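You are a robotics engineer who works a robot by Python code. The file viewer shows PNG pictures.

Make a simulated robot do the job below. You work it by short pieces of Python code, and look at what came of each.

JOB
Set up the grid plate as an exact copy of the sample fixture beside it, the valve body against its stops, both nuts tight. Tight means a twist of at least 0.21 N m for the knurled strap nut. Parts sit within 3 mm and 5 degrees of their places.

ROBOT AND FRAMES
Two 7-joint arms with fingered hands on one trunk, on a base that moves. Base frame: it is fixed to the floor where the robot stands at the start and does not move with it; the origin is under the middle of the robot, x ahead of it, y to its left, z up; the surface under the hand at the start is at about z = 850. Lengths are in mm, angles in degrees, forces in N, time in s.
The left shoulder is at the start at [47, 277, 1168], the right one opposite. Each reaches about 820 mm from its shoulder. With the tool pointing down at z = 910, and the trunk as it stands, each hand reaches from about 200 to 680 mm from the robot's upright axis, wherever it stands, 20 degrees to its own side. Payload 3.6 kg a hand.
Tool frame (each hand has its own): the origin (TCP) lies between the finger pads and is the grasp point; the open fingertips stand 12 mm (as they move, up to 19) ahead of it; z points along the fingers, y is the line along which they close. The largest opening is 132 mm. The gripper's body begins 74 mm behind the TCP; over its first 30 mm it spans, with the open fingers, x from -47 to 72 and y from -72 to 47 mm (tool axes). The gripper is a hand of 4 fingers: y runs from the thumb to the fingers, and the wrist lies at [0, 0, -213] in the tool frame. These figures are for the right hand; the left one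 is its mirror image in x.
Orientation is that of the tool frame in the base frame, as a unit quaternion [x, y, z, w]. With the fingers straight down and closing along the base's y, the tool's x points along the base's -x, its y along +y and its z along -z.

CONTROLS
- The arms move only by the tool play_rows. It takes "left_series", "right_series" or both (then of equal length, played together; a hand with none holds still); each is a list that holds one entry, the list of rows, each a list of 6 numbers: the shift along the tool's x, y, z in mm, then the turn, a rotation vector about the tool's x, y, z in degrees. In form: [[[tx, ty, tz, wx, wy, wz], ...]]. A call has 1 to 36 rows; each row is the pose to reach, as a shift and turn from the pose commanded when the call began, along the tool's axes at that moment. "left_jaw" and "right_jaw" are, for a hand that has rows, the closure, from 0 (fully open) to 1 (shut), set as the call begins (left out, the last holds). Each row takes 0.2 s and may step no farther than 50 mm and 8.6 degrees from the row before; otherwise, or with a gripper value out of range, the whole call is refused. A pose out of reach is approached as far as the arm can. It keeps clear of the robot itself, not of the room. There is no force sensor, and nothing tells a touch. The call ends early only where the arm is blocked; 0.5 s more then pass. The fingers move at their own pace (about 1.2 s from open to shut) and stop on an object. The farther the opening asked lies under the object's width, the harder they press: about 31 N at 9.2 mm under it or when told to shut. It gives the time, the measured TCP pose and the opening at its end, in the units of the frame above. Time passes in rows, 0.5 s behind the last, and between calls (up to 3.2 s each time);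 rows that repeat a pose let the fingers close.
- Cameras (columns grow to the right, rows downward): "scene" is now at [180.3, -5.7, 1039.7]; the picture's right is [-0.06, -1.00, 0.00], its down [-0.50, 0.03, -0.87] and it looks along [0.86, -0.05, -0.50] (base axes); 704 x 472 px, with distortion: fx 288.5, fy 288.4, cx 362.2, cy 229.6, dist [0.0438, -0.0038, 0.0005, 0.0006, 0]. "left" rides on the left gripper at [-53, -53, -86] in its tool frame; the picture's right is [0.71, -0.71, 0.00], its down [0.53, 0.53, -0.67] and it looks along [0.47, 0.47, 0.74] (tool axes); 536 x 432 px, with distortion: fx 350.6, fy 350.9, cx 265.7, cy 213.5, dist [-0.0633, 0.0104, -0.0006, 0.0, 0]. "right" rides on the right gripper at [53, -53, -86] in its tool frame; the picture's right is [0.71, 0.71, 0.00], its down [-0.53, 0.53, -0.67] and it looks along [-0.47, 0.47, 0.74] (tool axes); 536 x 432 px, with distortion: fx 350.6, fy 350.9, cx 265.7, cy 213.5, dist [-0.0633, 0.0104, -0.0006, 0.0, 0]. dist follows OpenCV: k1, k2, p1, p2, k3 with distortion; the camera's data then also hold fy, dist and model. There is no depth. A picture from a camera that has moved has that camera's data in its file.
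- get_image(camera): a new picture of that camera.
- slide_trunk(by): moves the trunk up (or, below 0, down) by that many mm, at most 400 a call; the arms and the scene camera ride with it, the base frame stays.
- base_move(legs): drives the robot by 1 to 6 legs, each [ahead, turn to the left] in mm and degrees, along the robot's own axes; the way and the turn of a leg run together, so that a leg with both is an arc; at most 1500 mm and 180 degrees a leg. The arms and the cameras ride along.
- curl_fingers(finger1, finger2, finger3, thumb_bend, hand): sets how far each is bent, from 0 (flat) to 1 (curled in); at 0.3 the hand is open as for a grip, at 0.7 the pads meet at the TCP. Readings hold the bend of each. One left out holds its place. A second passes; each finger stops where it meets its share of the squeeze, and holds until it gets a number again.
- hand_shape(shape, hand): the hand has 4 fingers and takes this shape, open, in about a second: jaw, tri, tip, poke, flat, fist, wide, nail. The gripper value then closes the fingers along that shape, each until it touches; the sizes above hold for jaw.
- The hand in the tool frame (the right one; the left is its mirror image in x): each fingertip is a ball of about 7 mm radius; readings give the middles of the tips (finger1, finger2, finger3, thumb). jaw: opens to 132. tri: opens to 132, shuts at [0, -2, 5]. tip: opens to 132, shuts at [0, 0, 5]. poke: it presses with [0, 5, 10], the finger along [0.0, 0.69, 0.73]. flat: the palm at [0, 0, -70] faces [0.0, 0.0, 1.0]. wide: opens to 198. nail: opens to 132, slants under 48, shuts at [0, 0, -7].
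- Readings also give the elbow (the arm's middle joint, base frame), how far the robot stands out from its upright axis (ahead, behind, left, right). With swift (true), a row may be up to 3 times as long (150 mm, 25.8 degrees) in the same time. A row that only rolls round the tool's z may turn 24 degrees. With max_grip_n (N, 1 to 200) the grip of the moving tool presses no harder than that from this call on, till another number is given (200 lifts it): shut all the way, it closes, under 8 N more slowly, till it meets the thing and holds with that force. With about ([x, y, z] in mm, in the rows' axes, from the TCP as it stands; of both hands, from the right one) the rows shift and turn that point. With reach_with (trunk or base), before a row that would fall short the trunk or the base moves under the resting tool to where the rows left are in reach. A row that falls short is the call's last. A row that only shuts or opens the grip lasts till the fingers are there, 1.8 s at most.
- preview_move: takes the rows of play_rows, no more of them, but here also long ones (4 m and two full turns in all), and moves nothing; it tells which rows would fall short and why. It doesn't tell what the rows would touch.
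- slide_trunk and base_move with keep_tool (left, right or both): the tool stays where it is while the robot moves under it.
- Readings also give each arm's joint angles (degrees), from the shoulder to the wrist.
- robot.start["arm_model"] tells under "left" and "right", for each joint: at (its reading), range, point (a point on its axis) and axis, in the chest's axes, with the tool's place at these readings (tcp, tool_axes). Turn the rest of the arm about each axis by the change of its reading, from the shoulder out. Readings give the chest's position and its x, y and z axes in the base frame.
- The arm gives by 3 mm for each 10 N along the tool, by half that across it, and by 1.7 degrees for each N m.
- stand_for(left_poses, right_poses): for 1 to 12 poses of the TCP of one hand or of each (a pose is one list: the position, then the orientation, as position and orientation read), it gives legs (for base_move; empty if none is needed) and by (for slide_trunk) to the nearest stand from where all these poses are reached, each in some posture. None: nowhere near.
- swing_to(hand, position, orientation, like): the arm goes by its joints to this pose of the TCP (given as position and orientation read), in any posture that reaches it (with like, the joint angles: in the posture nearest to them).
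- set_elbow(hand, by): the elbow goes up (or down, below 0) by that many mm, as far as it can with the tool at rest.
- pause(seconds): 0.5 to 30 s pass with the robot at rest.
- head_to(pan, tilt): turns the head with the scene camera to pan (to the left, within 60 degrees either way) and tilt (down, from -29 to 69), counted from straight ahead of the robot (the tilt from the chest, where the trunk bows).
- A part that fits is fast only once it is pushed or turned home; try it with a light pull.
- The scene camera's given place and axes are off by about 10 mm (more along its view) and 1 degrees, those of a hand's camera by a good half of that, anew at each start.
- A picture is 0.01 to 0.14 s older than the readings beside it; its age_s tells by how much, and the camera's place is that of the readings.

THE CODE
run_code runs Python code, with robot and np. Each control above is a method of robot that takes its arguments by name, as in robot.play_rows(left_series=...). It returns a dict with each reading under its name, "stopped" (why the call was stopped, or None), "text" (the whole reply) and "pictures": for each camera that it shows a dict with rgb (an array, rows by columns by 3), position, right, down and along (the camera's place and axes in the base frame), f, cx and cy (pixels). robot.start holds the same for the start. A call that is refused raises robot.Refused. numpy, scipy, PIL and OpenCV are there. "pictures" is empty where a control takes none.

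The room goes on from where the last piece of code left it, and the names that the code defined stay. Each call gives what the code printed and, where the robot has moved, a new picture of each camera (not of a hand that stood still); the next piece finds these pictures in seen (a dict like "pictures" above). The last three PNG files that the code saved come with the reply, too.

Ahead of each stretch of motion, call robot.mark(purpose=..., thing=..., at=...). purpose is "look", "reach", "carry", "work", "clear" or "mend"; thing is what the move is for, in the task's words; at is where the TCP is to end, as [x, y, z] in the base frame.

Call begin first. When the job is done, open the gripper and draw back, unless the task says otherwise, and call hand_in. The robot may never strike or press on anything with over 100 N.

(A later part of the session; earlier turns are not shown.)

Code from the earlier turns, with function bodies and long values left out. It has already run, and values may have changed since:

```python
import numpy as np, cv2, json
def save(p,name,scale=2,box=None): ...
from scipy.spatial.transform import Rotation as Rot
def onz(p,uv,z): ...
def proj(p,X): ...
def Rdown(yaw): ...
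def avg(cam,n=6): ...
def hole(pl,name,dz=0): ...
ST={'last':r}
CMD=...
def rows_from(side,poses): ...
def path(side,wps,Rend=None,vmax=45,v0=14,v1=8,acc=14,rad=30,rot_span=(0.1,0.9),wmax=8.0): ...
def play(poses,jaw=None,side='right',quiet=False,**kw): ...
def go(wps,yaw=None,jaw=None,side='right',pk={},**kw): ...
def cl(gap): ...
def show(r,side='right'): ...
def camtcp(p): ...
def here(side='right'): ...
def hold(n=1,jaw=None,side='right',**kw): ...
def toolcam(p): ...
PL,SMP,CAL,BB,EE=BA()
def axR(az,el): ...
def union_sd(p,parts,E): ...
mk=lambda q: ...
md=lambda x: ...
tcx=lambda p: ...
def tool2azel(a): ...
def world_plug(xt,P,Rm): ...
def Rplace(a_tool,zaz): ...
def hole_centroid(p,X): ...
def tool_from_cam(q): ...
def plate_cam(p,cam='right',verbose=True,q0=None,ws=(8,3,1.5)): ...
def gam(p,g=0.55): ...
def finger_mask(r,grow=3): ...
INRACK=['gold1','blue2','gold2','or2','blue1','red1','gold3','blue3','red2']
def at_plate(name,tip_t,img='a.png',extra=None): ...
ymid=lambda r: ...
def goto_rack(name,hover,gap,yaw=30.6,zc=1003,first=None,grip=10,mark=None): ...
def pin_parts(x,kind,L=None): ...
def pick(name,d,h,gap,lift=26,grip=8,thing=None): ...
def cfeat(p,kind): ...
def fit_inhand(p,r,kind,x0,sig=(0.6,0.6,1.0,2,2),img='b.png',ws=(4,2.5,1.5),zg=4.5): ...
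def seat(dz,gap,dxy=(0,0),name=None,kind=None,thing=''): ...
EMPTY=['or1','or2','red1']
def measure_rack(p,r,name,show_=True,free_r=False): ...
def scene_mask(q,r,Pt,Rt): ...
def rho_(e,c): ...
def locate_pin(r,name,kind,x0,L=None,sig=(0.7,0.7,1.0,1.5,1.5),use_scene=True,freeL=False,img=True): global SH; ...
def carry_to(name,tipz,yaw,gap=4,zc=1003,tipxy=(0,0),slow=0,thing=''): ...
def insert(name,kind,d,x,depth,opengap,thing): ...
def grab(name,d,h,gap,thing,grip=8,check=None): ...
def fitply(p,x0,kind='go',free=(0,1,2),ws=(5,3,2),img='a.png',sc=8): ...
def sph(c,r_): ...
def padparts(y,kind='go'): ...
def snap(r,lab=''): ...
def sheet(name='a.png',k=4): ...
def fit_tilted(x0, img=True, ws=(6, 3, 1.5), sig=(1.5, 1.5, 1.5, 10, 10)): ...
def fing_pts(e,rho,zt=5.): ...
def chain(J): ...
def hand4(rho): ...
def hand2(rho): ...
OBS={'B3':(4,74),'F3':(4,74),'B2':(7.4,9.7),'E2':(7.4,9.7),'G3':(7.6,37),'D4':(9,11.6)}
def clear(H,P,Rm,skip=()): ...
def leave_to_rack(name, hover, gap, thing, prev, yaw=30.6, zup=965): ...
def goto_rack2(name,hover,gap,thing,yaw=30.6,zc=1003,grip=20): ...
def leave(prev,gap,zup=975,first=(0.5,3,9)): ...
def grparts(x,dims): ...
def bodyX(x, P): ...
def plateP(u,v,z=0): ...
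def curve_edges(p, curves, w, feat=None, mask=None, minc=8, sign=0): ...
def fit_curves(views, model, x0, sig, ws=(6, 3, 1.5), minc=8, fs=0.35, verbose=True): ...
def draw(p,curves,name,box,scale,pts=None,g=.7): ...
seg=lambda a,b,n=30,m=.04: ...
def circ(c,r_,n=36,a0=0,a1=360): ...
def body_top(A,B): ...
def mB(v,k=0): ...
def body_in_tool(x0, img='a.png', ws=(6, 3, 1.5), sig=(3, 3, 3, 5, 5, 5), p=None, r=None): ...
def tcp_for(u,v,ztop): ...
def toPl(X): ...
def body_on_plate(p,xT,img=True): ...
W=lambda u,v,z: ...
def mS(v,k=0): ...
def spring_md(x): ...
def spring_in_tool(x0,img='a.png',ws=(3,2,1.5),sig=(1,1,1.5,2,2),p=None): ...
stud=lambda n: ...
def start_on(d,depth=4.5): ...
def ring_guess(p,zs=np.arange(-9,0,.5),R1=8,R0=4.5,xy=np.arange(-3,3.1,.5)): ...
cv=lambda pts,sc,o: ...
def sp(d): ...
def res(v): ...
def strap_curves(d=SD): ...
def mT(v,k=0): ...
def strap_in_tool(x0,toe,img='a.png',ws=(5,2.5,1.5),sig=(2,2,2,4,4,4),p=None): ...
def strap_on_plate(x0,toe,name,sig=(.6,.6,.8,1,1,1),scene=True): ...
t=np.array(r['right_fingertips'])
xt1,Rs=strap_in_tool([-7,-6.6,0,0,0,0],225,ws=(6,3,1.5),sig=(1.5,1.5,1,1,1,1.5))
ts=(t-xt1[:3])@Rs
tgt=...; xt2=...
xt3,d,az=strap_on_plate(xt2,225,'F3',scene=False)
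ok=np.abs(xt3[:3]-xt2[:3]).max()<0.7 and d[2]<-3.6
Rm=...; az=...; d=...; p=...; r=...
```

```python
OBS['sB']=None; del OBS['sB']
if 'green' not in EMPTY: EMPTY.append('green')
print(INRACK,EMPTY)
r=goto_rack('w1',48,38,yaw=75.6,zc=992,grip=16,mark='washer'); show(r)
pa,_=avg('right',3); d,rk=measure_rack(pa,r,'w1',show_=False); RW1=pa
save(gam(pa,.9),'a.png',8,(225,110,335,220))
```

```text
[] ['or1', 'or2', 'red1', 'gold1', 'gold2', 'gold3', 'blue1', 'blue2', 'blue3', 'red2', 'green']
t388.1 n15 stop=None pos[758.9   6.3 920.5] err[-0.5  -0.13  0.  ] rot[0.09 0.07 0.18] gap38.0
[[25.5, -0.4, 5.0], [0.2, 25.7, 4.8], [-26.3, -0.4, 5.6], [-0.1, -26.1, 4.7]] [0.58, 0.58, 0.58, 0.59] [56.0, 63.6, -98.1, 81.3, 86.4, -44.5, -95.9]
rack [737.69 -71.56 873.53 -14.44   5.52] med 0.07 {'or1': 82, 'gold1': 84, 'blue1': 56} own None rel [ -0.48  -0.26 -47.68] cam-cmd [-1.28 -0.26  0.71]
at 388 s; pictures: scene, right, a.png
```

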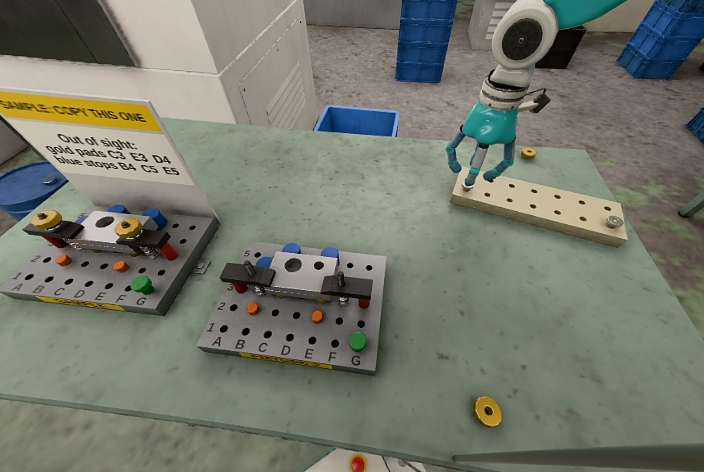

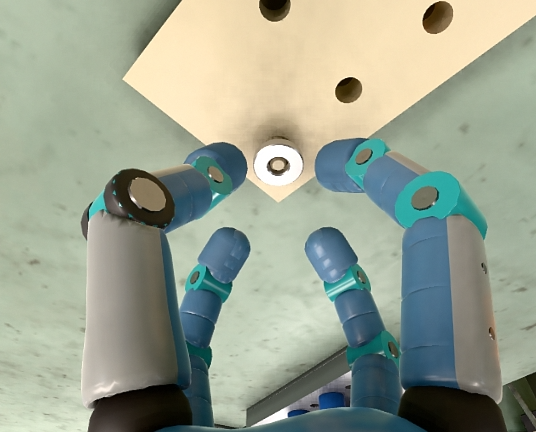

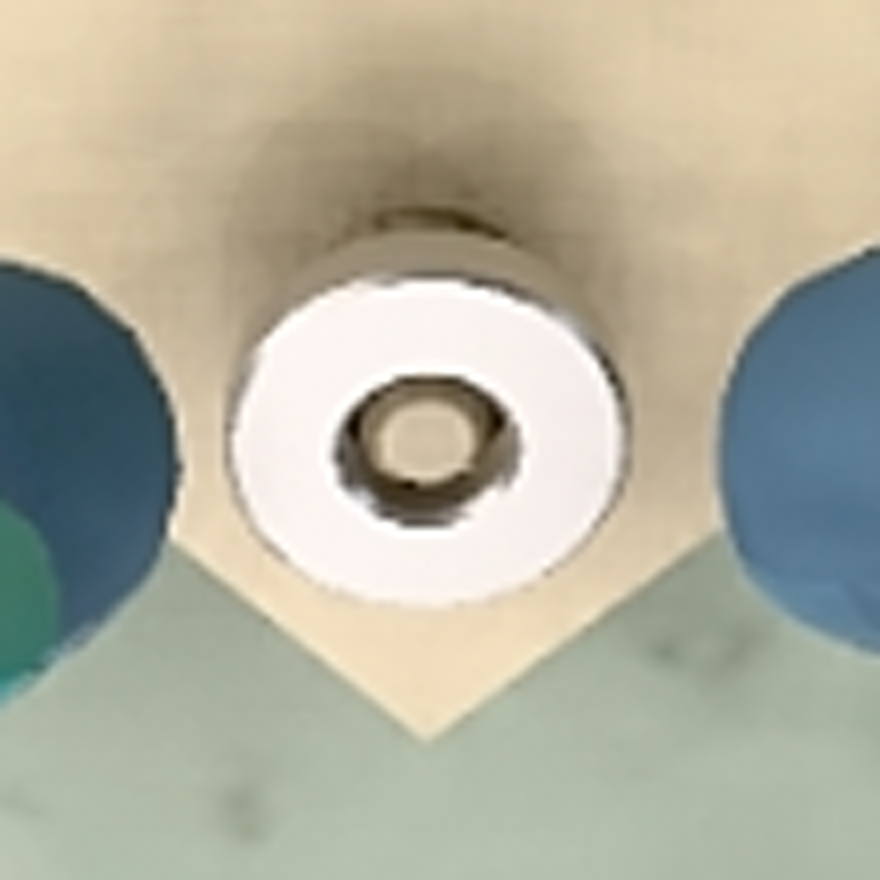

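```python
tc=toolcam(pa); Pc,Rt=camtcp(pa); g0=Rt.T@d; print(g0)
def mW(v,k=0): return [circ(v[:3],v[3],40,50,220),circ(v[:3],v[3]-.5,24,-110,20),circ(v[:3],v[4],30),circ(v[:3]+[0,0,v[5]],v[3],24,-105,15)]
X0=onz(tc,[225+427/8-.44,110+441/8-.44],g0[2]-14); print(X0)
v,D=fit_curves([(tc,None)],mW,np.r_[g0[:2],g0[2]-14,11.5,5.2,4.5],[.3,.3,3,2,1,2],ws=(4,2,1.2),minc=5); draw(tc,mW(v),'a.png',(240,125,320,200),11,D[0][1],g=1.1); print('top above rack',g0[2]-v[2])
# sample washers from the scene picture
s_,_=avg('scene',4); save(gam(s_,.8),'b.png',14,(448,168,490,205)); save(gam(s_,.8),'c.png',14,(592,205,636,240))
```

```text
[ 0.59  0.16 47.67]
[ 0.97 -0.28 33.67]
fit [ 0.55  0.13 34.08 10.66  4.75  4.4 ] n [101] med 0.23
top above rack 13.590878605940198
at 388 s; pictures: a.png, b.png, c.png
```

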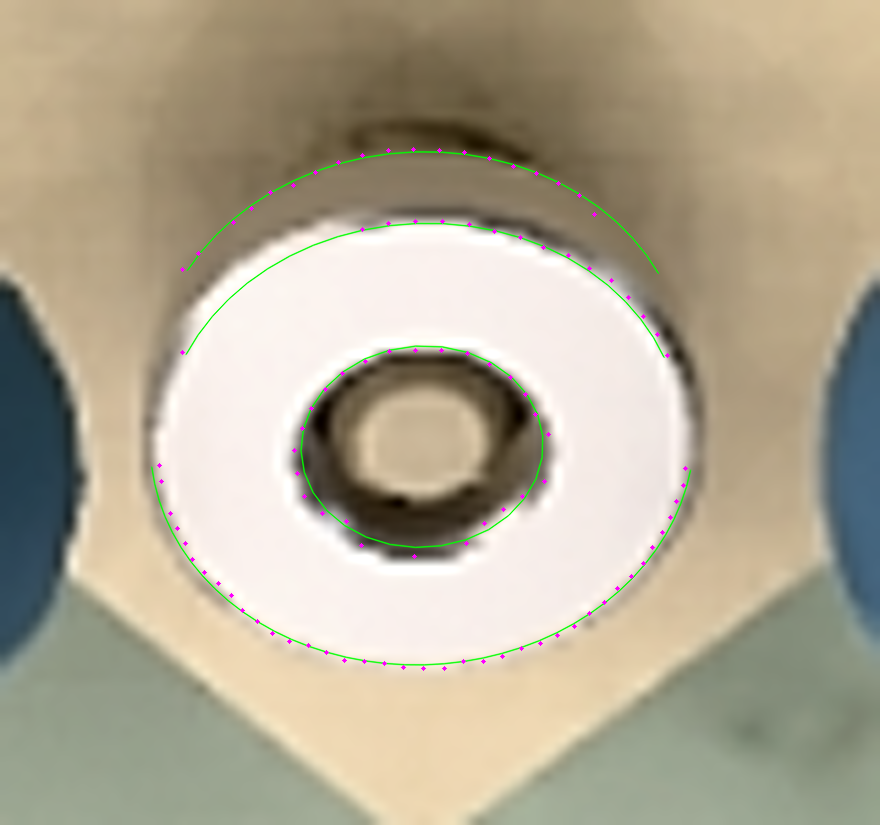

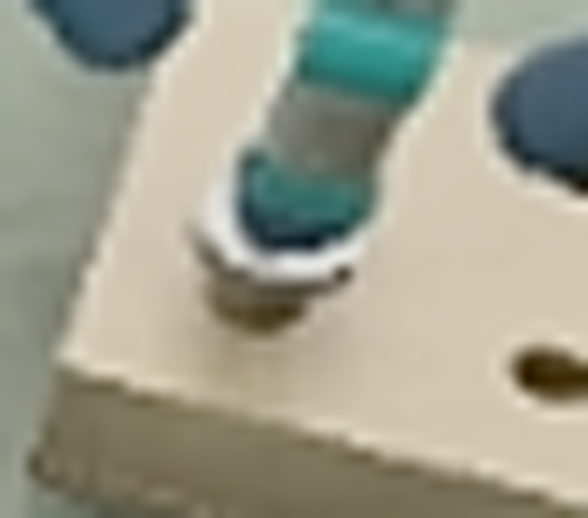

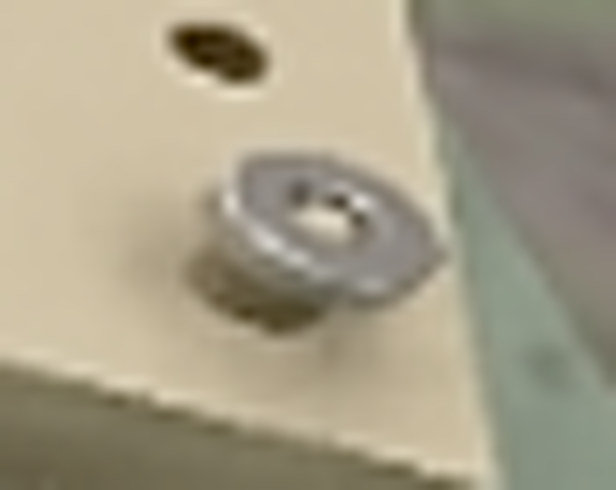

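```python
WR,WB,WT=10.9,4.9,4.1
def washer_md(x):
    A=Rot.from_euler('xy',[-x[4],x[3]],degrees=True).as_matrix()
    return [c@A.T+x[:3] for c in (circ([0,0,0],WR-.2,44,30,240),circ([0,0,0],WR-.6,16,-80,-10),circ([0,0,0],WB,30),circ([0,0,WT],WR,16,-80,-10))]
def washer_in_tool(x0,img='a.png',ws=(4,2,1.2),sig=(1,1,1.5,4,4),p=None):
    if p is None: p,_=avg('right',3)
    tc=toolcam(p); im=p['rgb'].astype(int); r=ST['last']; t=r['right_fingertips']
    fm=finger_mask({'right_fingertips':[t[0],t[3]]},0)
    x,D=fit_curves([(tc,fm)],lambda x,k:washer_md(x),x0,sig,ws=ws,minc=6)
    if img: draw(tc,washer_md(x),img,(225,150,335,260),8,D[0][1],g=1)
    return x
Rm=CMD['right'][1]; tgt=here()+Rm@(v[:3]-[0,0,1.6])
robot.mark(purpose="reach", thing="washer", at=tgt.tolist())
r=go([tgt+[0,0,18],tgt],pk=dict(vmax=18,v0=10,v1=3,acc=4)); show(r)
xw=washer_in_tool([0,0,1.6,0,0],ws=(7,3,1.5),sig=(2,2,1.5,.3,.3))
pa,_=avg('right',2); d2,_=measure_rack(pa,r,'w1',show_=False)
```

```text
t389.3 n4 stop=None pos[757.4   8.3 888.1] err[-1.73  2.37  0.08] rot[ 0.11  0.23 -0.14] gap38.0
[[25.5, -0.4, 5.0], [0.2, 25.7, 4.8], [-26.3, -0.4, 5.6], [-0.1, -26.1, 4.7]] [0.58, 0.58, 0.58, 0.59] [54.0, 59.0, -99.5, 74.9, 87.9, -41.5, -97.9]
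fit [ 0.58 -0.39  1.66 -0.06  0.05] n [96] med 0.24
rack [736.73 -69.77 872.35 -14.44   5.54] med 0.07 {'or1': 123, 'gold1': 81, 'blue1': 129} own None rel [  0.31  -0.89 -15.09] cam-cmd [-2.75  2.66 -0.58]
at 389 s; pictures: scene, right, a.png
```

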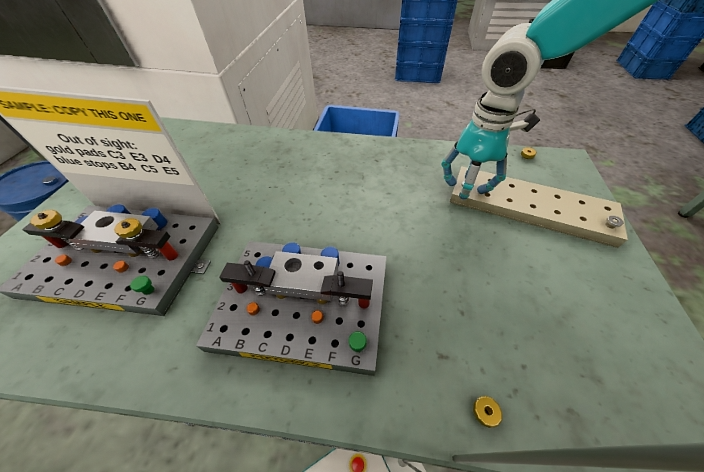

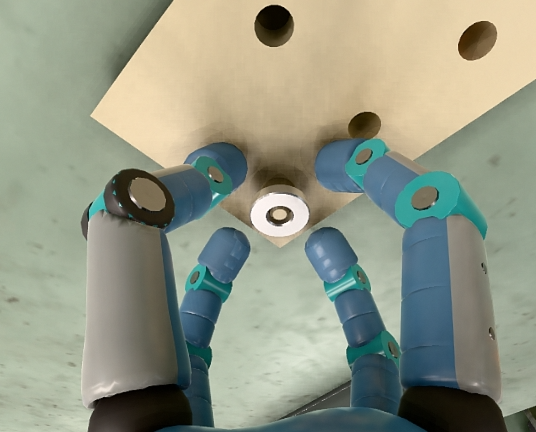

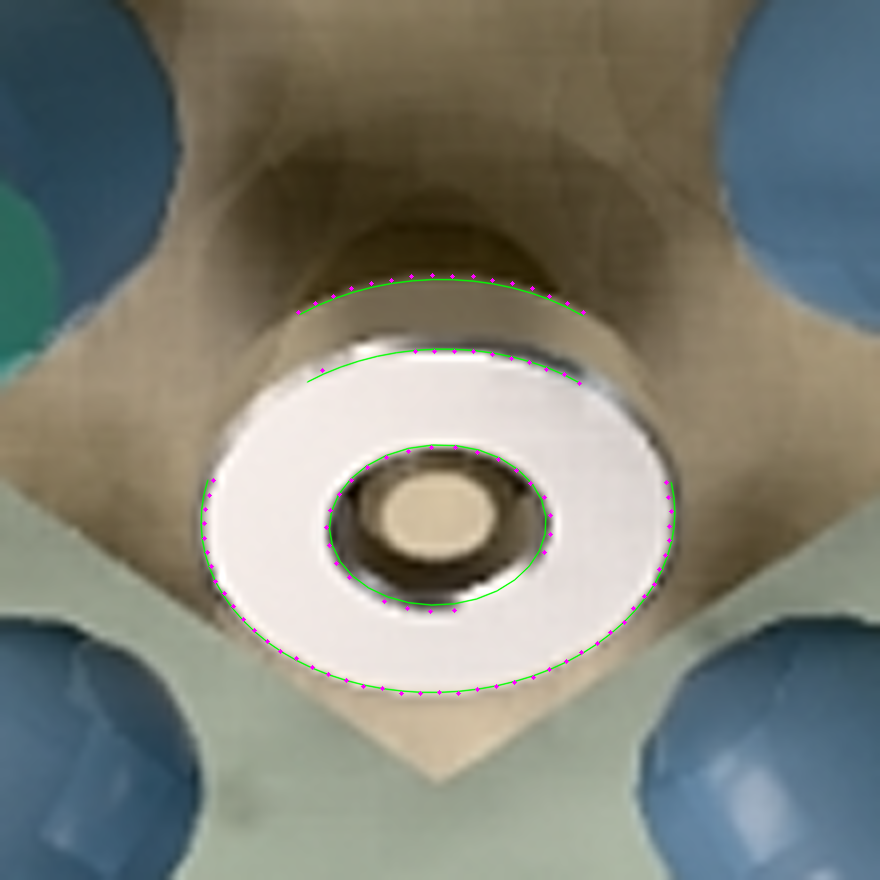

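```python
Rm=CMD['right'][1]; p=here()+Rm@[0.4,-0.3,0]
r=play([(p,Rm)]*3,cl(14),max_grip_n=18); show(r)
xw=washer_in_tool([0,0,0.5,0,0],ws=(7,3,1.5),sig=(1,1,2,3,3))
```

```text
t390.7 n3 stop=None pos[758.    5.8 888. ] err[-1.32  0.33 -0.02] rot[ 0.11  0.23 -0.14] gap20.1
[[13.6, -0.6, 4.0], [0.3, 12.7, 3.0], [-13.8, 0.6, 2.7], [0.0, -13.8, 3.2]] [0.67, 0.67, 0.67, 0.65] [53.9, 59.1, -99.5, 74.9, 88.0, -41.5, -98.0]
fit [-0.62  0.43  0.65 -2.22  0.39] n [67] med 0.23
at 391 s; pictures: scene, right, a.png
```

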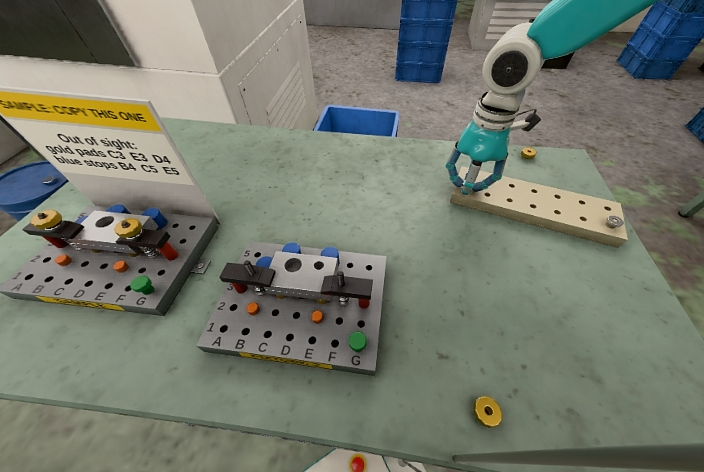

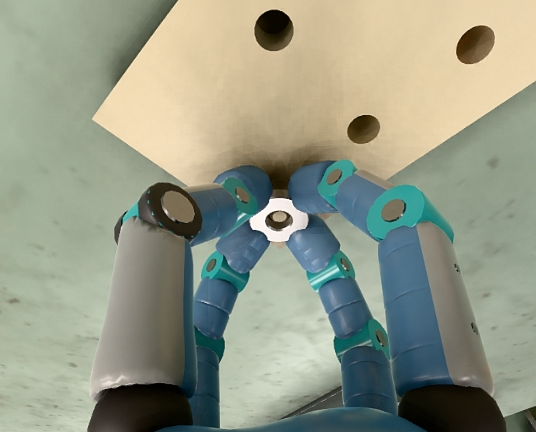

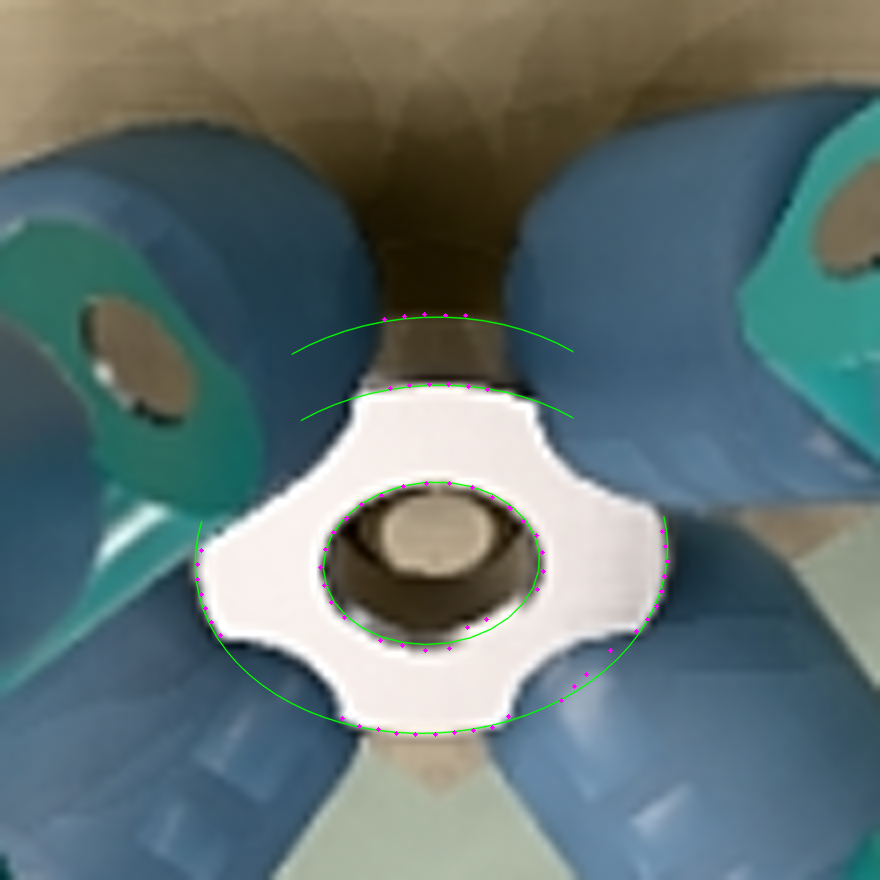

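```python
def washer_over(name,x0,scene=True,sig=(.6,.6,1,2,2)):
    p,_=avg('right',3); x=washer_in_tool(x0,ws=(2.5,1.5),sig=sig,p=p,img=None)
    q,m=plate_cam(p); Pt,Rt=tool_from_cam(q); top=Pt+Rt@x[:3]; d=top-[0,0,WT]-hole(PL,name,74)
    print(m,'bottom-stud top',d,'tool-cmd',Pt-here()); C=[Pt+c@Rt.T for c in washer_md(x)]
    draw(q,C+stud(name),'a.png',(225,130,335,260),7,g=.9)
    if scene:
        s_,_=avg('scene',4); qs,ms=plate_cam(s_,'scene'); u=proj(qs,top).astype(int)
        draw(qs,[circ(top,WR),circ(top,WB)]+stud(name),'b.png',(u[0]-25,u[1]-20,u[0]+25,u[1]+30),14,g=.9)
    return x,d
def carry_stud(name,low,gap,thing,zc=990,off=(-0.3,2.0,1.0),yaw=135):
    Rf=Rdown(yaw+PL[3]); tgt=hole(PL,name,74+gap)-Rf@np.array(low)-np.array(off); p=here(); u=(tgt-p)[:2]; u/=np.linalg.norm(u)
    ps=path('right',[[p[0],p[1],zc-20],np.r_[tgt[:2]-u*90,zc],np.r_[tgt[:2],zc],tgt],Rf,rad=[35,50,16],rot_span=(.15,.75),v0=4,v1=4,acc=7,vmax=40)
    pv=robot.preview_move(right_series=[rows_from('right',ps)])
    if 'every row' not in pv['text']: print(pv['text']); return None
    robot.mark(purpose="carry", thing=thing, at=tgt.tolist()); return play(ps)
r=carry_stud('B3',xw[:3]+[0,0,WT],8,'washer'); show(r)
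xw2,d=washer_over('B3',xw)
```

```text
t394.7 n18 stop=None pos[488.6 321.6 961.3] err[-0.95  3.15  0.39] rot[ 0.    0.   -0.15] gap20.1
[[13.6, -0.6, 4.0], [0.6, 13.2, 3.5], [-13.8, 0.6, 2.7], [0.2, -12.8, 4.0]] [0.67, 0.67, 0.67, 0.64] [74.0, 15.4, -98.7, 79.0, 77.9, -62.1, -105.0]
fit [-0.45  0.34  0.78 -1.61  0.39] n [63] med 0.52
2 holes med 0.08 cam corr [-1.38 -0.22 -0.85 -0.07  0.14 -0.05] bias 0.09
['A4', 'F1'] bottom-stud top [0.32 0.84 7.29] tool-cmd [-0.15  2.9   0.41]
13 holes med 0.06 cam corr [ 0.05  0.17 -0.45 -0.    0.03 -0.04] bias -0.03
at 395 s; pictures: scene, right, a.png, b.png
```

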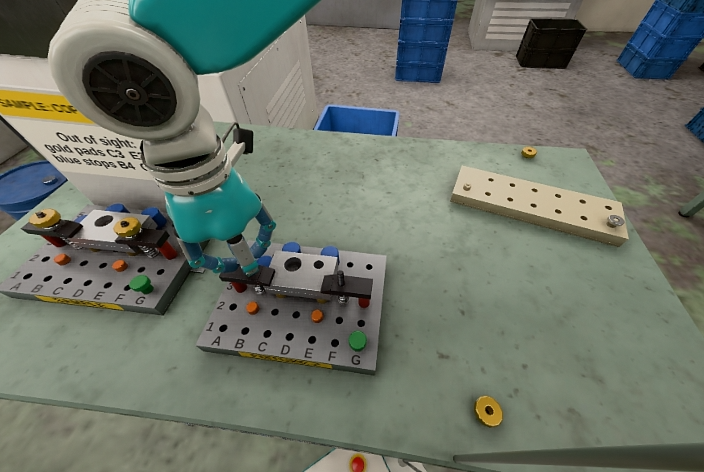

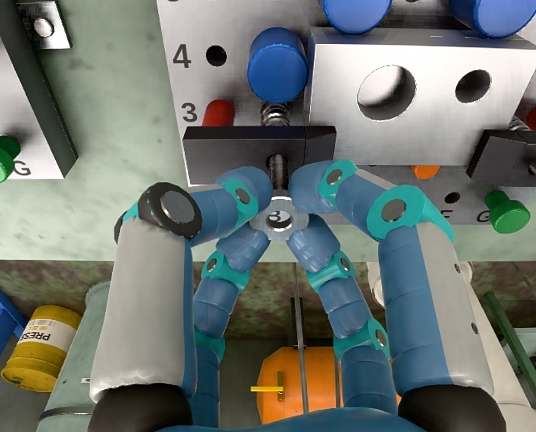

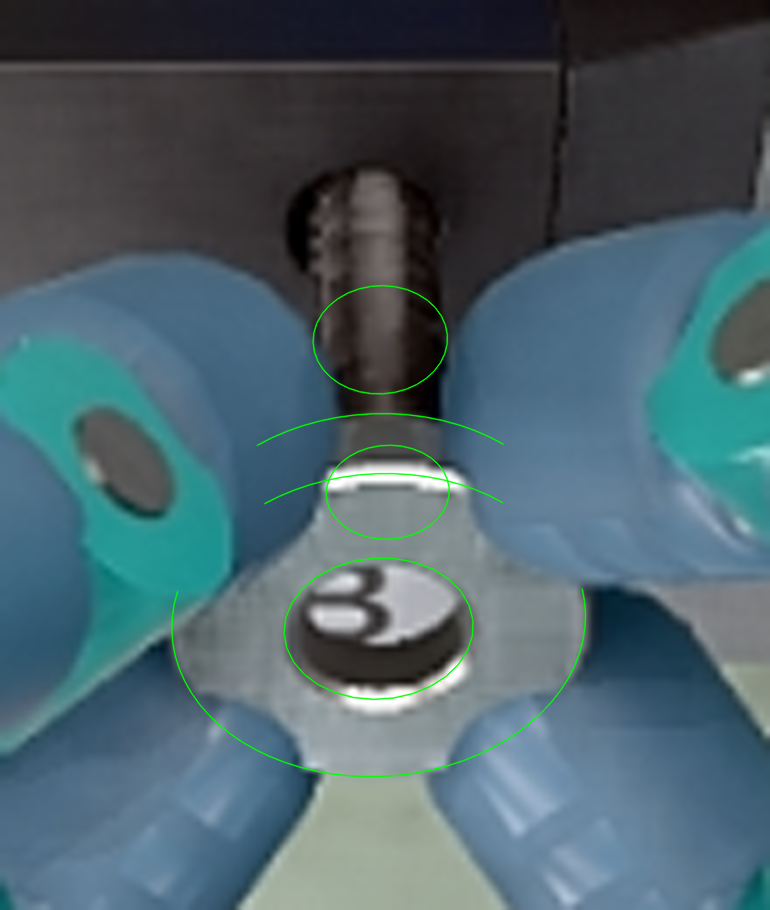

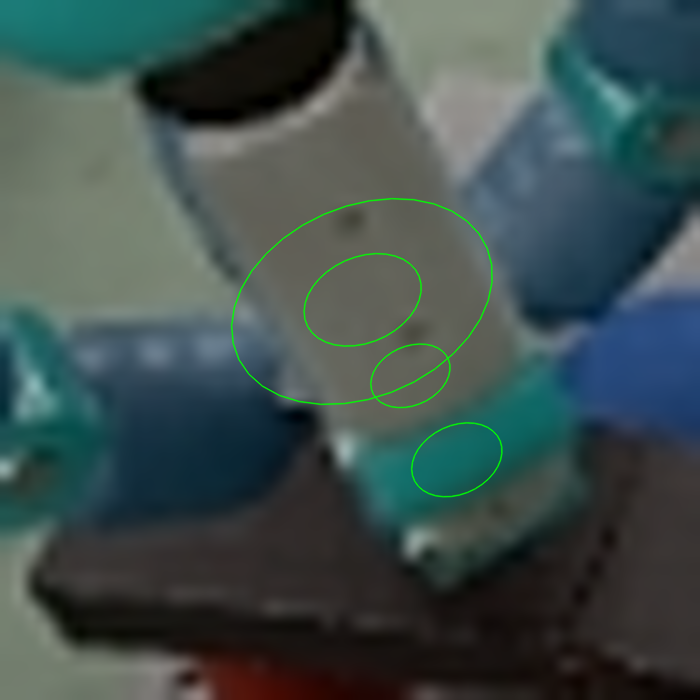

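```python
def washer_down(name,xw2,d):
    r=start_on(d,6); show(r)
    xw3,d=washer_over(name,xw2,scene=False)
    ok=np.abs(xw3[:3]-xw2[:3]).max()<0.9 and d[2]<-4.3; print(ok)
    if ok:
        Rm=CMD['right'][1]; p=here()-np.r_[np.clip(d[:2],-.6,.6),0]; H=74+d[2]-58
        r=play([(p+[0,0,-z*H],Rm) for z in (.3,.7,1)]); show(r)
        robot.mark(purpose="clear", thing="washer", at=here().tolist())
        r=hold(2,cl(34)); show(r)
        pp,_=avg('right',2); q,m=plate_cam(pp)
        draw(q,[circ(hole(PL,name,53),WR),circ(hole(PL,name,74),3.4)],'b.png',(205,130,355,290),6,g=.85)
washer_down('B3',xw2,np.array([0.5,0.65,7.5]))
```

```text
t395.9 n5 stop=None pos[487.6 318.8 947.8] err[-1.45  1.    0.39] rot[ 0.    0.   -0.15] gap20.1
[[13.6, -0.6, 4.0], [0.6, 13.2, 3.5], [-13.8, 0.6, 2.7], [0.2, -12.8, 4.0]] [0.67, 0.67, 0.67, 0.64] [72.6, 14.4, -99.3, 77.1, 77.1, -61.2, -105.6]
fit [-0.42  0.42  0.48 -0.57 -0.63] n [61] med 0.27
2 holes med 0.08 cam corr [-1.31 -1.64 -0.45 -0.05  0.11  0.09] bias 0.1
['A4', 'F1'] bottom-stud top [-0.38 -0.08 -5.79] tool-cmd [-0.33  2.69  0.53]
True
t397.0 n3 stop=None pos[488.3 317.7 937.2] err[-1.13 -0.19 -0.  ] rot[-0.06  0.15 -0.15] gap20.1
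[[13.6, -0.6, 4.0], [0.6, 13.2, 3.5], [-13.8, 0.6, 2.7], [0.2, -12.8, 4.0]] [0.66, 0.67, 0.67, 0.64] [71.5, 13.6, -99.7, 75.4, 76.6, -60.5, -106.3]
t398.3 n2 stop=None pos[487.9 317.8 937.7] err[-1.53 -0.09  0.5 ] rot[ 0.    0.   -0.15] gap32.7
[[23.0, 0.5, 5.3], [0.1, 22.3, 4.9], [-23.2, 0.5, 4.7], [0.4, -22.4, 5.1]] [0.6, 0.6, 0.6, 0.6] [71.5, 13.7, -99.7, 75.6, 76.5, -60.5, -106.1]
4 holes med 0.08 cam corr [-2.24 -1.23 -0.44 -0.13  0.08 -0.01] bias 0.11
at 398 s; pictures: scene, right, a.png, b.png
```

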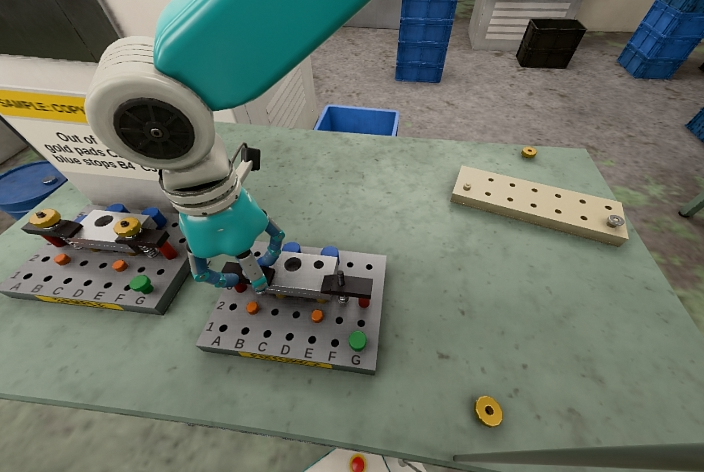

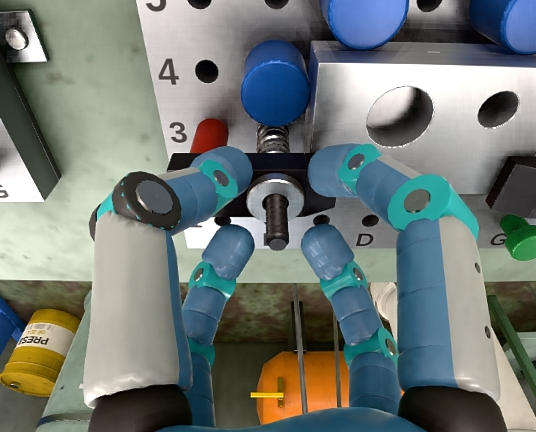

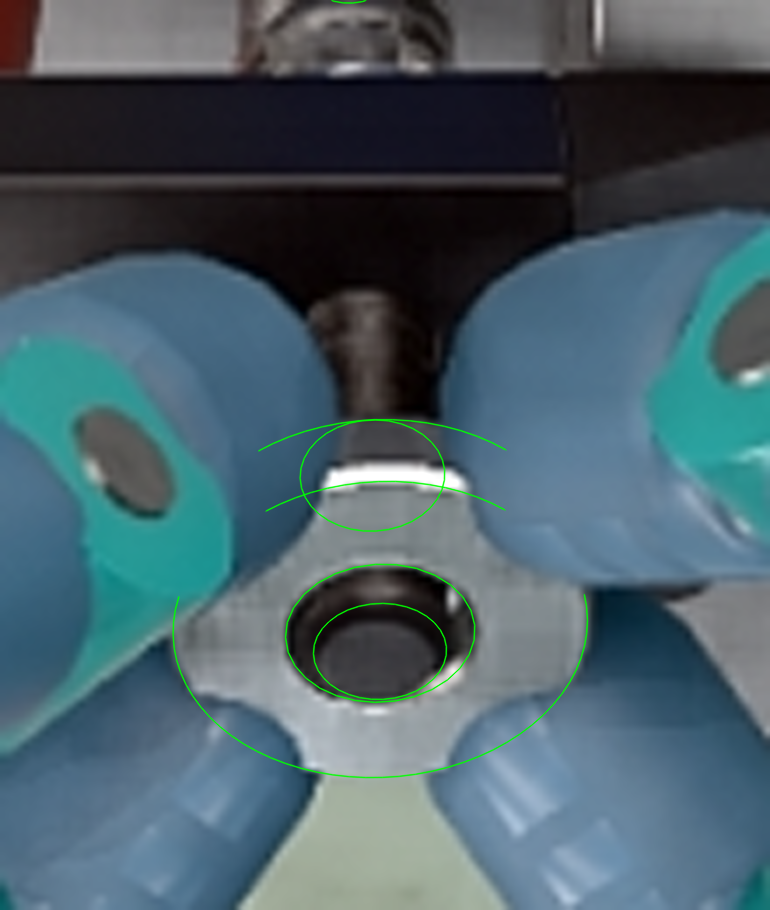

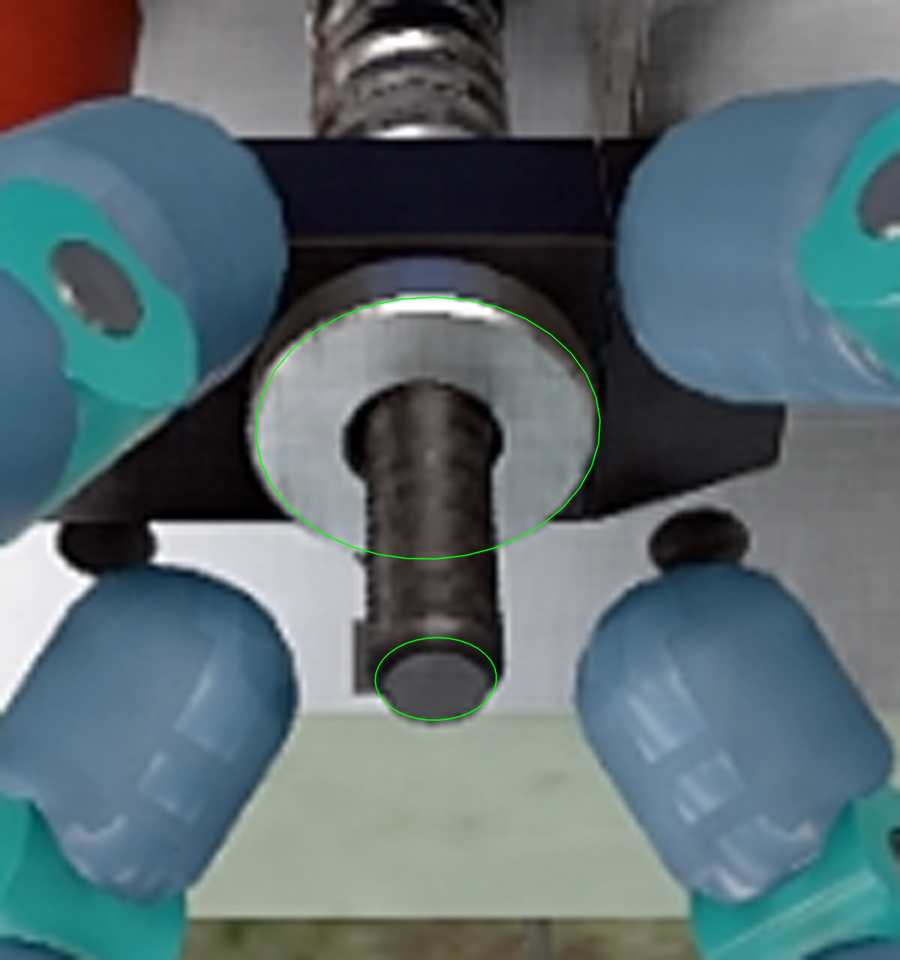

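```python
r=goto_rack('w2',46,38,yaw=45,zc=992,grip=18,mark='washer'); show(r)
pa,_=avg('right',3); d,rk=measure_rack(pa,r,'w2',show_=False); Pc,Rt=camtcp(pa); g0=Rt.T@d
xw=washer_in_tool(np.r_[g0[:2],g0[2]-13.5,0,0],ws=(4,2,1.2),sig=(.5,.5,.5,.3,.3),p=pa,img=None); print(g0)
Rm=CMD['right'][1]; tgt=here()+Rm@(xw[:3]-[0,0,1.7])
robot.mark(purpose="reach", thing="washer", at=tgt.tolist())
r=go([tgt+[0,0,18],tgt],pk=dict(vmax=18,v0=10,v1=3,acc=4)); show(r)
xw=washer_in_tool([0,0,1.6,0,0],ws=(7,3,1.5),sig=(2,2,1.5,.3,.3))
pa,_=avg('right',2); d2,_=measure_rack(pa,r,'w2',show_=False)
```

```text
t403.0 n21 stop=None pos[ 697.5 -226.1  919.7] err[-1.6  -0.23  1.2 ] rot[ 0.17  0.19 -0.08] gap37.2
[[24.8, 1.0, 4.9], [-0.3, 25.8, 4.9], [-26.0, 0.2, 4.7], [0.0, -25.9, 5.4]] [0.59, 0.59, 0.59, 0.59] [43.6, 88.7, -109.0, 94.7, 88.3, -22.2, -80.9]
rack [736.36 -70.44 873.39 -14.45   5.52] med 0.09 {'or1': 0, 'or2': 57, 'red1': 0, 'gold1': 0, 'gold2': 6, 'gold3': 0, 'blue1': 0, 'blue2': 6, 'blue3': 0, 'red2': 75, 'green': 0} own None rel [ -0.1    0.6  -46.02] cam-cmd [-2.57 -0.11  0.91]
fit [-0.28  0.5  32.7  -0.08  0.02] n [99] med 0.25
[-0.2   0.3  46.02]
t404.1 n4 stop=None pos[ 697.2 -224.5  889.4] err[-1.75  0.82  1.9 ] rot[ 0.21  0.09 -0.08] gap37.2
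[[24.8, 1.0, 4.9], [-0.3, 25.8, 4.9], [-26.0, 0.2, 4.7], [0.0, -25.9, 5.4]] [0.59, 0.59, 0.59, 0.59] [40.7, 83.6, -108.5, 89.5, 88.9, -20.0, -80.9]
fit [ 0.99 -1.51  1.93 -0.11  0.12] n [101] med 0.2
rack [737.9  -71.08 872.98 -14.53   5.52] med 0.06 {'or1': 3, 'or2': 37, 'red1': 0, 'gold1': 0, 'gold2': 30, 'gold3': 0, 'blue1': 0, 'blue2': 22, 'blue3': 0, 'red2': 6, 'green': 0} own None rel [  0.38  -1.46 -15.91] cam-cmd [-1.56  0.81  1.39]
at 404 s; pictures: scene, right, a.png
```

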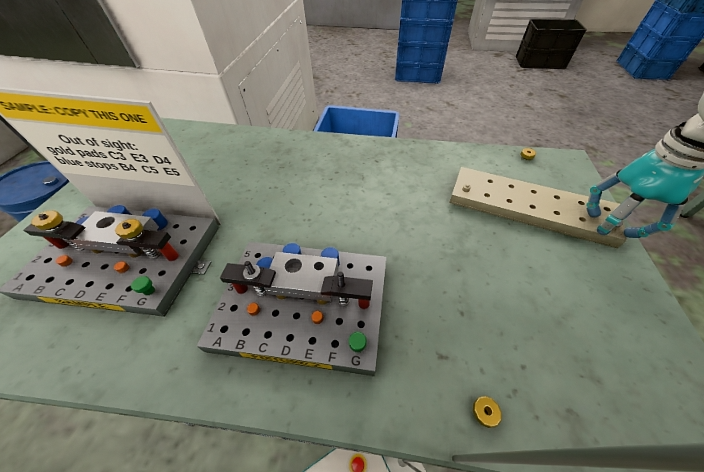

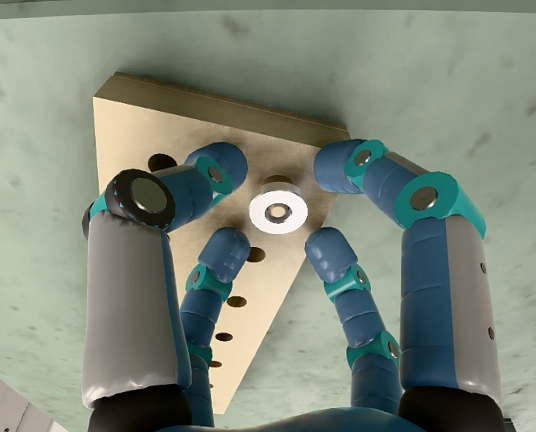

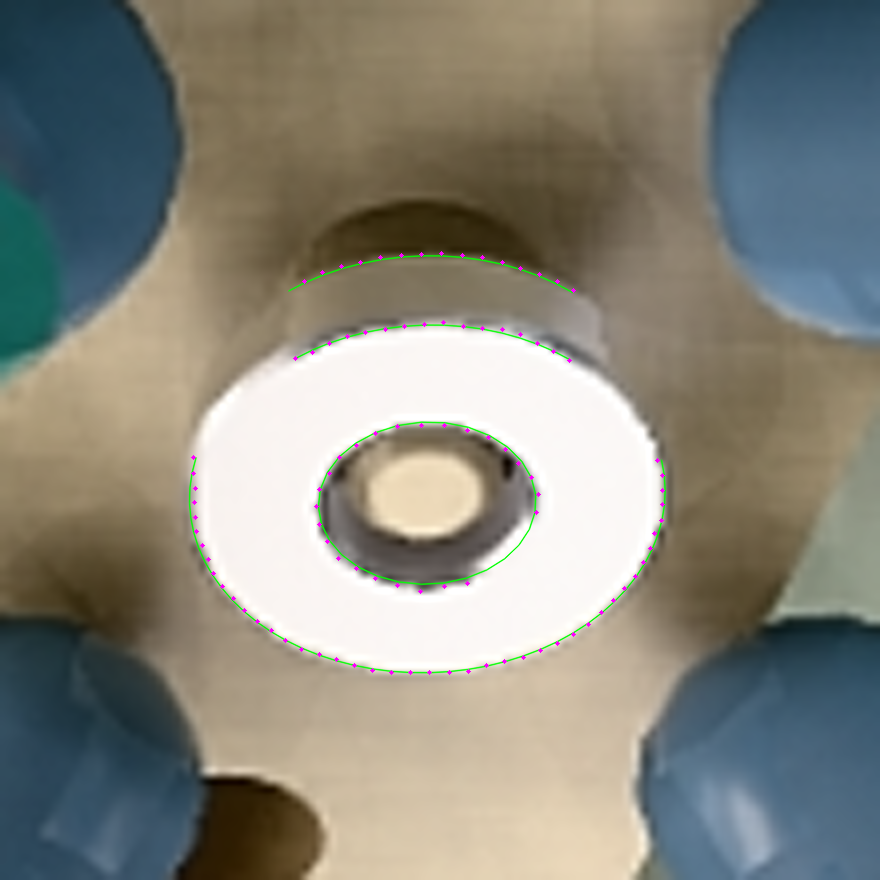

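```python
Rm=CMD['right'][1]; p=here()+Rm@[0.7,-1.1,0.5]
r=play([(p,Rm)]*3,cl(14),max_grip_n=18); show(r); t=np.array(r['right_fingertips'])
xw=washer_in_tool([0,0,0.5,0,0],ws=(6,3,1.5),sig=(1,1,2,3,3),img='c.png')
if np.abs(xw[:2]).max()<1.6 and -1.8<xw[2]<1.9 and np.abs(xw[3:]).max()<5 and t[1,1]-t[3,1]<30:
    r=carry_stud('F3',xw[:3]+[0,0,WT],8,'washer',off=(-0.1,1.4,1.0)); show(r)
    xw2,d=washer_over('F3',xw)
```

```text
t405.1 n3 stop=None pos[ 695.6 -225.9  888.1] err[-3.63  0.69  1.1 ] rot[ 0.21  0.09 -0.08] gap20.1
[[15.1, -0.3, 4.5], [0.0, 15.6, 3.7], [-16.1, 0.0, 5.1], [-0.2, -14.9, 4.9]] [0.65, 0.65, 0.65, 0.64] [40.5, 83.7, -108.5, 89.3, 89.1, -19.8, -81.2]
fit [-0.58  0.62  1.28  0.37  0.13] n [88] med 0.16
at 405 s; pictures: scene, right, c.png
```

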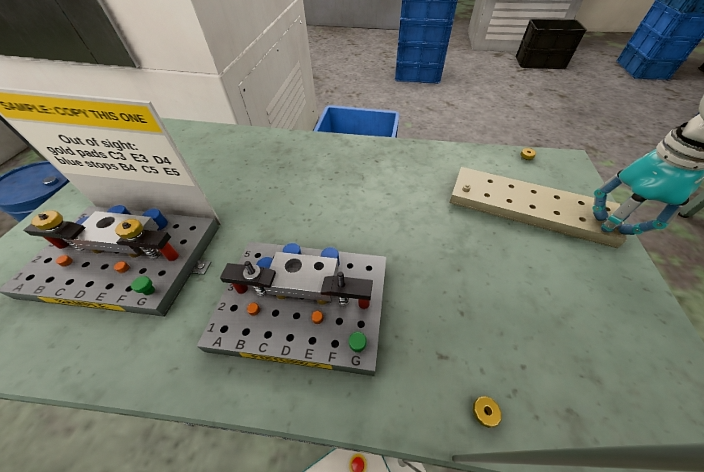

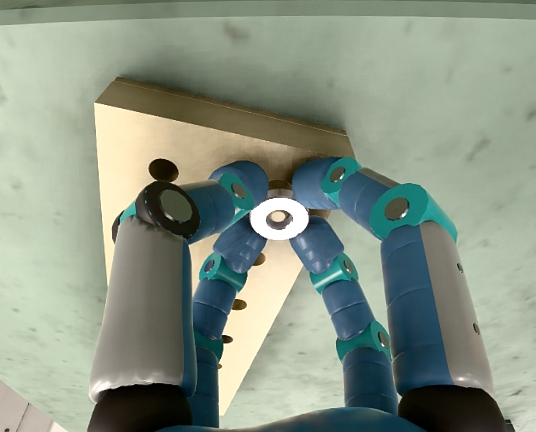

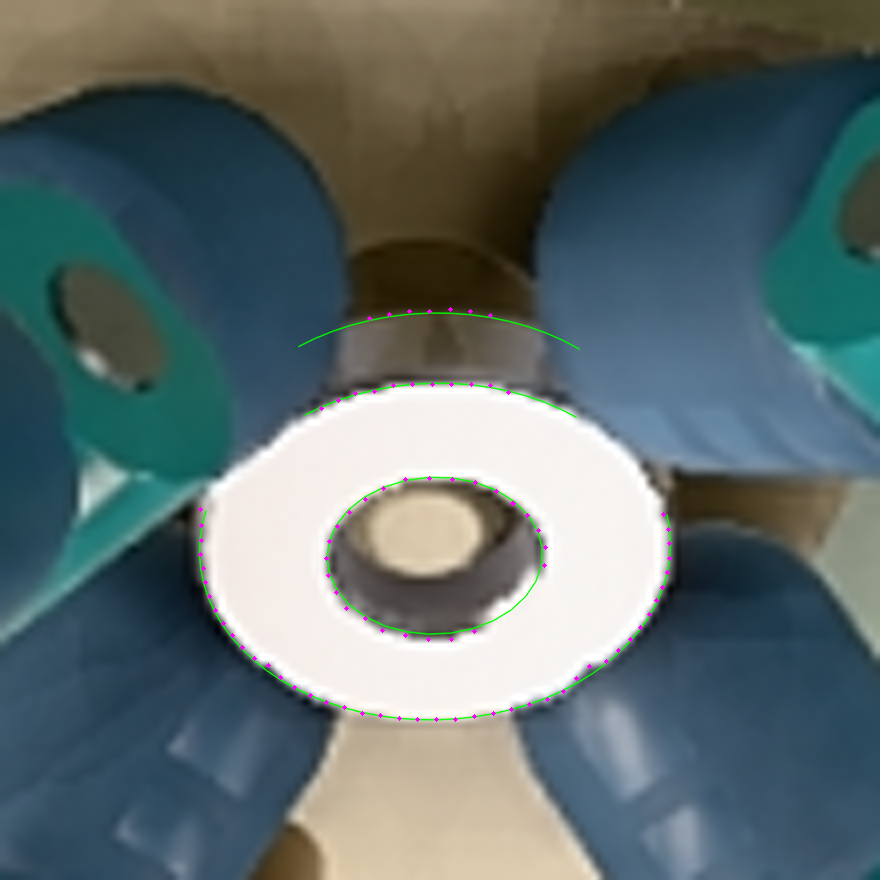

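```python
r=hold(1,None); show(r); t=np.array(r['right_fingertips'])
xw=washer_in_tool([-0.4,0.4,0.6,0,0],ws=(5,3,1.5),sig=(1,1,2,3,3),img='c.png')
if np.abs(xw[:2]).max()<1.6 and -1.8<xw[2]<1.9 and np.abs(xw[3:]).max()<5 and t[1,1]-t[3,1]<29:
    r=carry_stud('F3',xw[:3]+[0,0,WT],8,'washer',off=(-0.1,1.4,1.0)); show(r)
    xw2,d=washer_over('F3',xw)
```

```text
t405.5 n1 stop=None pos[ 695.6 -225.8  888. ] err[-3.63  0.79  1.  ] rot[ 0.21  0.09 -0.08] gap21.3
[[14.2, 0.6, 4.6], [-0.1, 13.6, 2.8], [-13.2, 0.2, 4.5], [0.2, -14.1, 4.0]] [0.67, 0.67, 0.67, 0.64] [40.5, 83.6, -108.5, 89.3, 89.1, -19.7, -81.2]
fit [-0.7   0.72  0.25 -1.04  0.84] n [75] med 0.18
t410.5 n22 stop=None pos[489.9 199.8 961.2] err[-1.48  0.58  0.69] rot[-0.02  0.26 -0.15] gap21.3
[[14.2, 0.6, 4.6], [-0.1, 13.6, 2.8], [-14.2, -0.1, 3.4], [0.2, -14.1, 4.0]] [0.67, 0.67, 0.67, 0.64] [69.3, 33.3, -102.0, 106.8, 64.0, -62.3, -92.1]
fit [-0.67  0.93  0.88 -2.85 -0.16] n [68] med 0.42
5 holes med 0.09 cam corr [-1.25 -2.46 -0.84 -0.08  0.02 -0.04] bias 0.07
['A1', 'B1', 'C1', 'F4', 'G4'] bottom-stud top [0.55 0.46 7.19] tool-cmd [0.58 2.03 0.81]
14 holes med 0.06 cam corr [ 0.5   0.77 -0.31  0.07 -0.05 -0.04] bias -0.04
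at 411 s; pictures: scene, right, c.png, a.png, b.png
```

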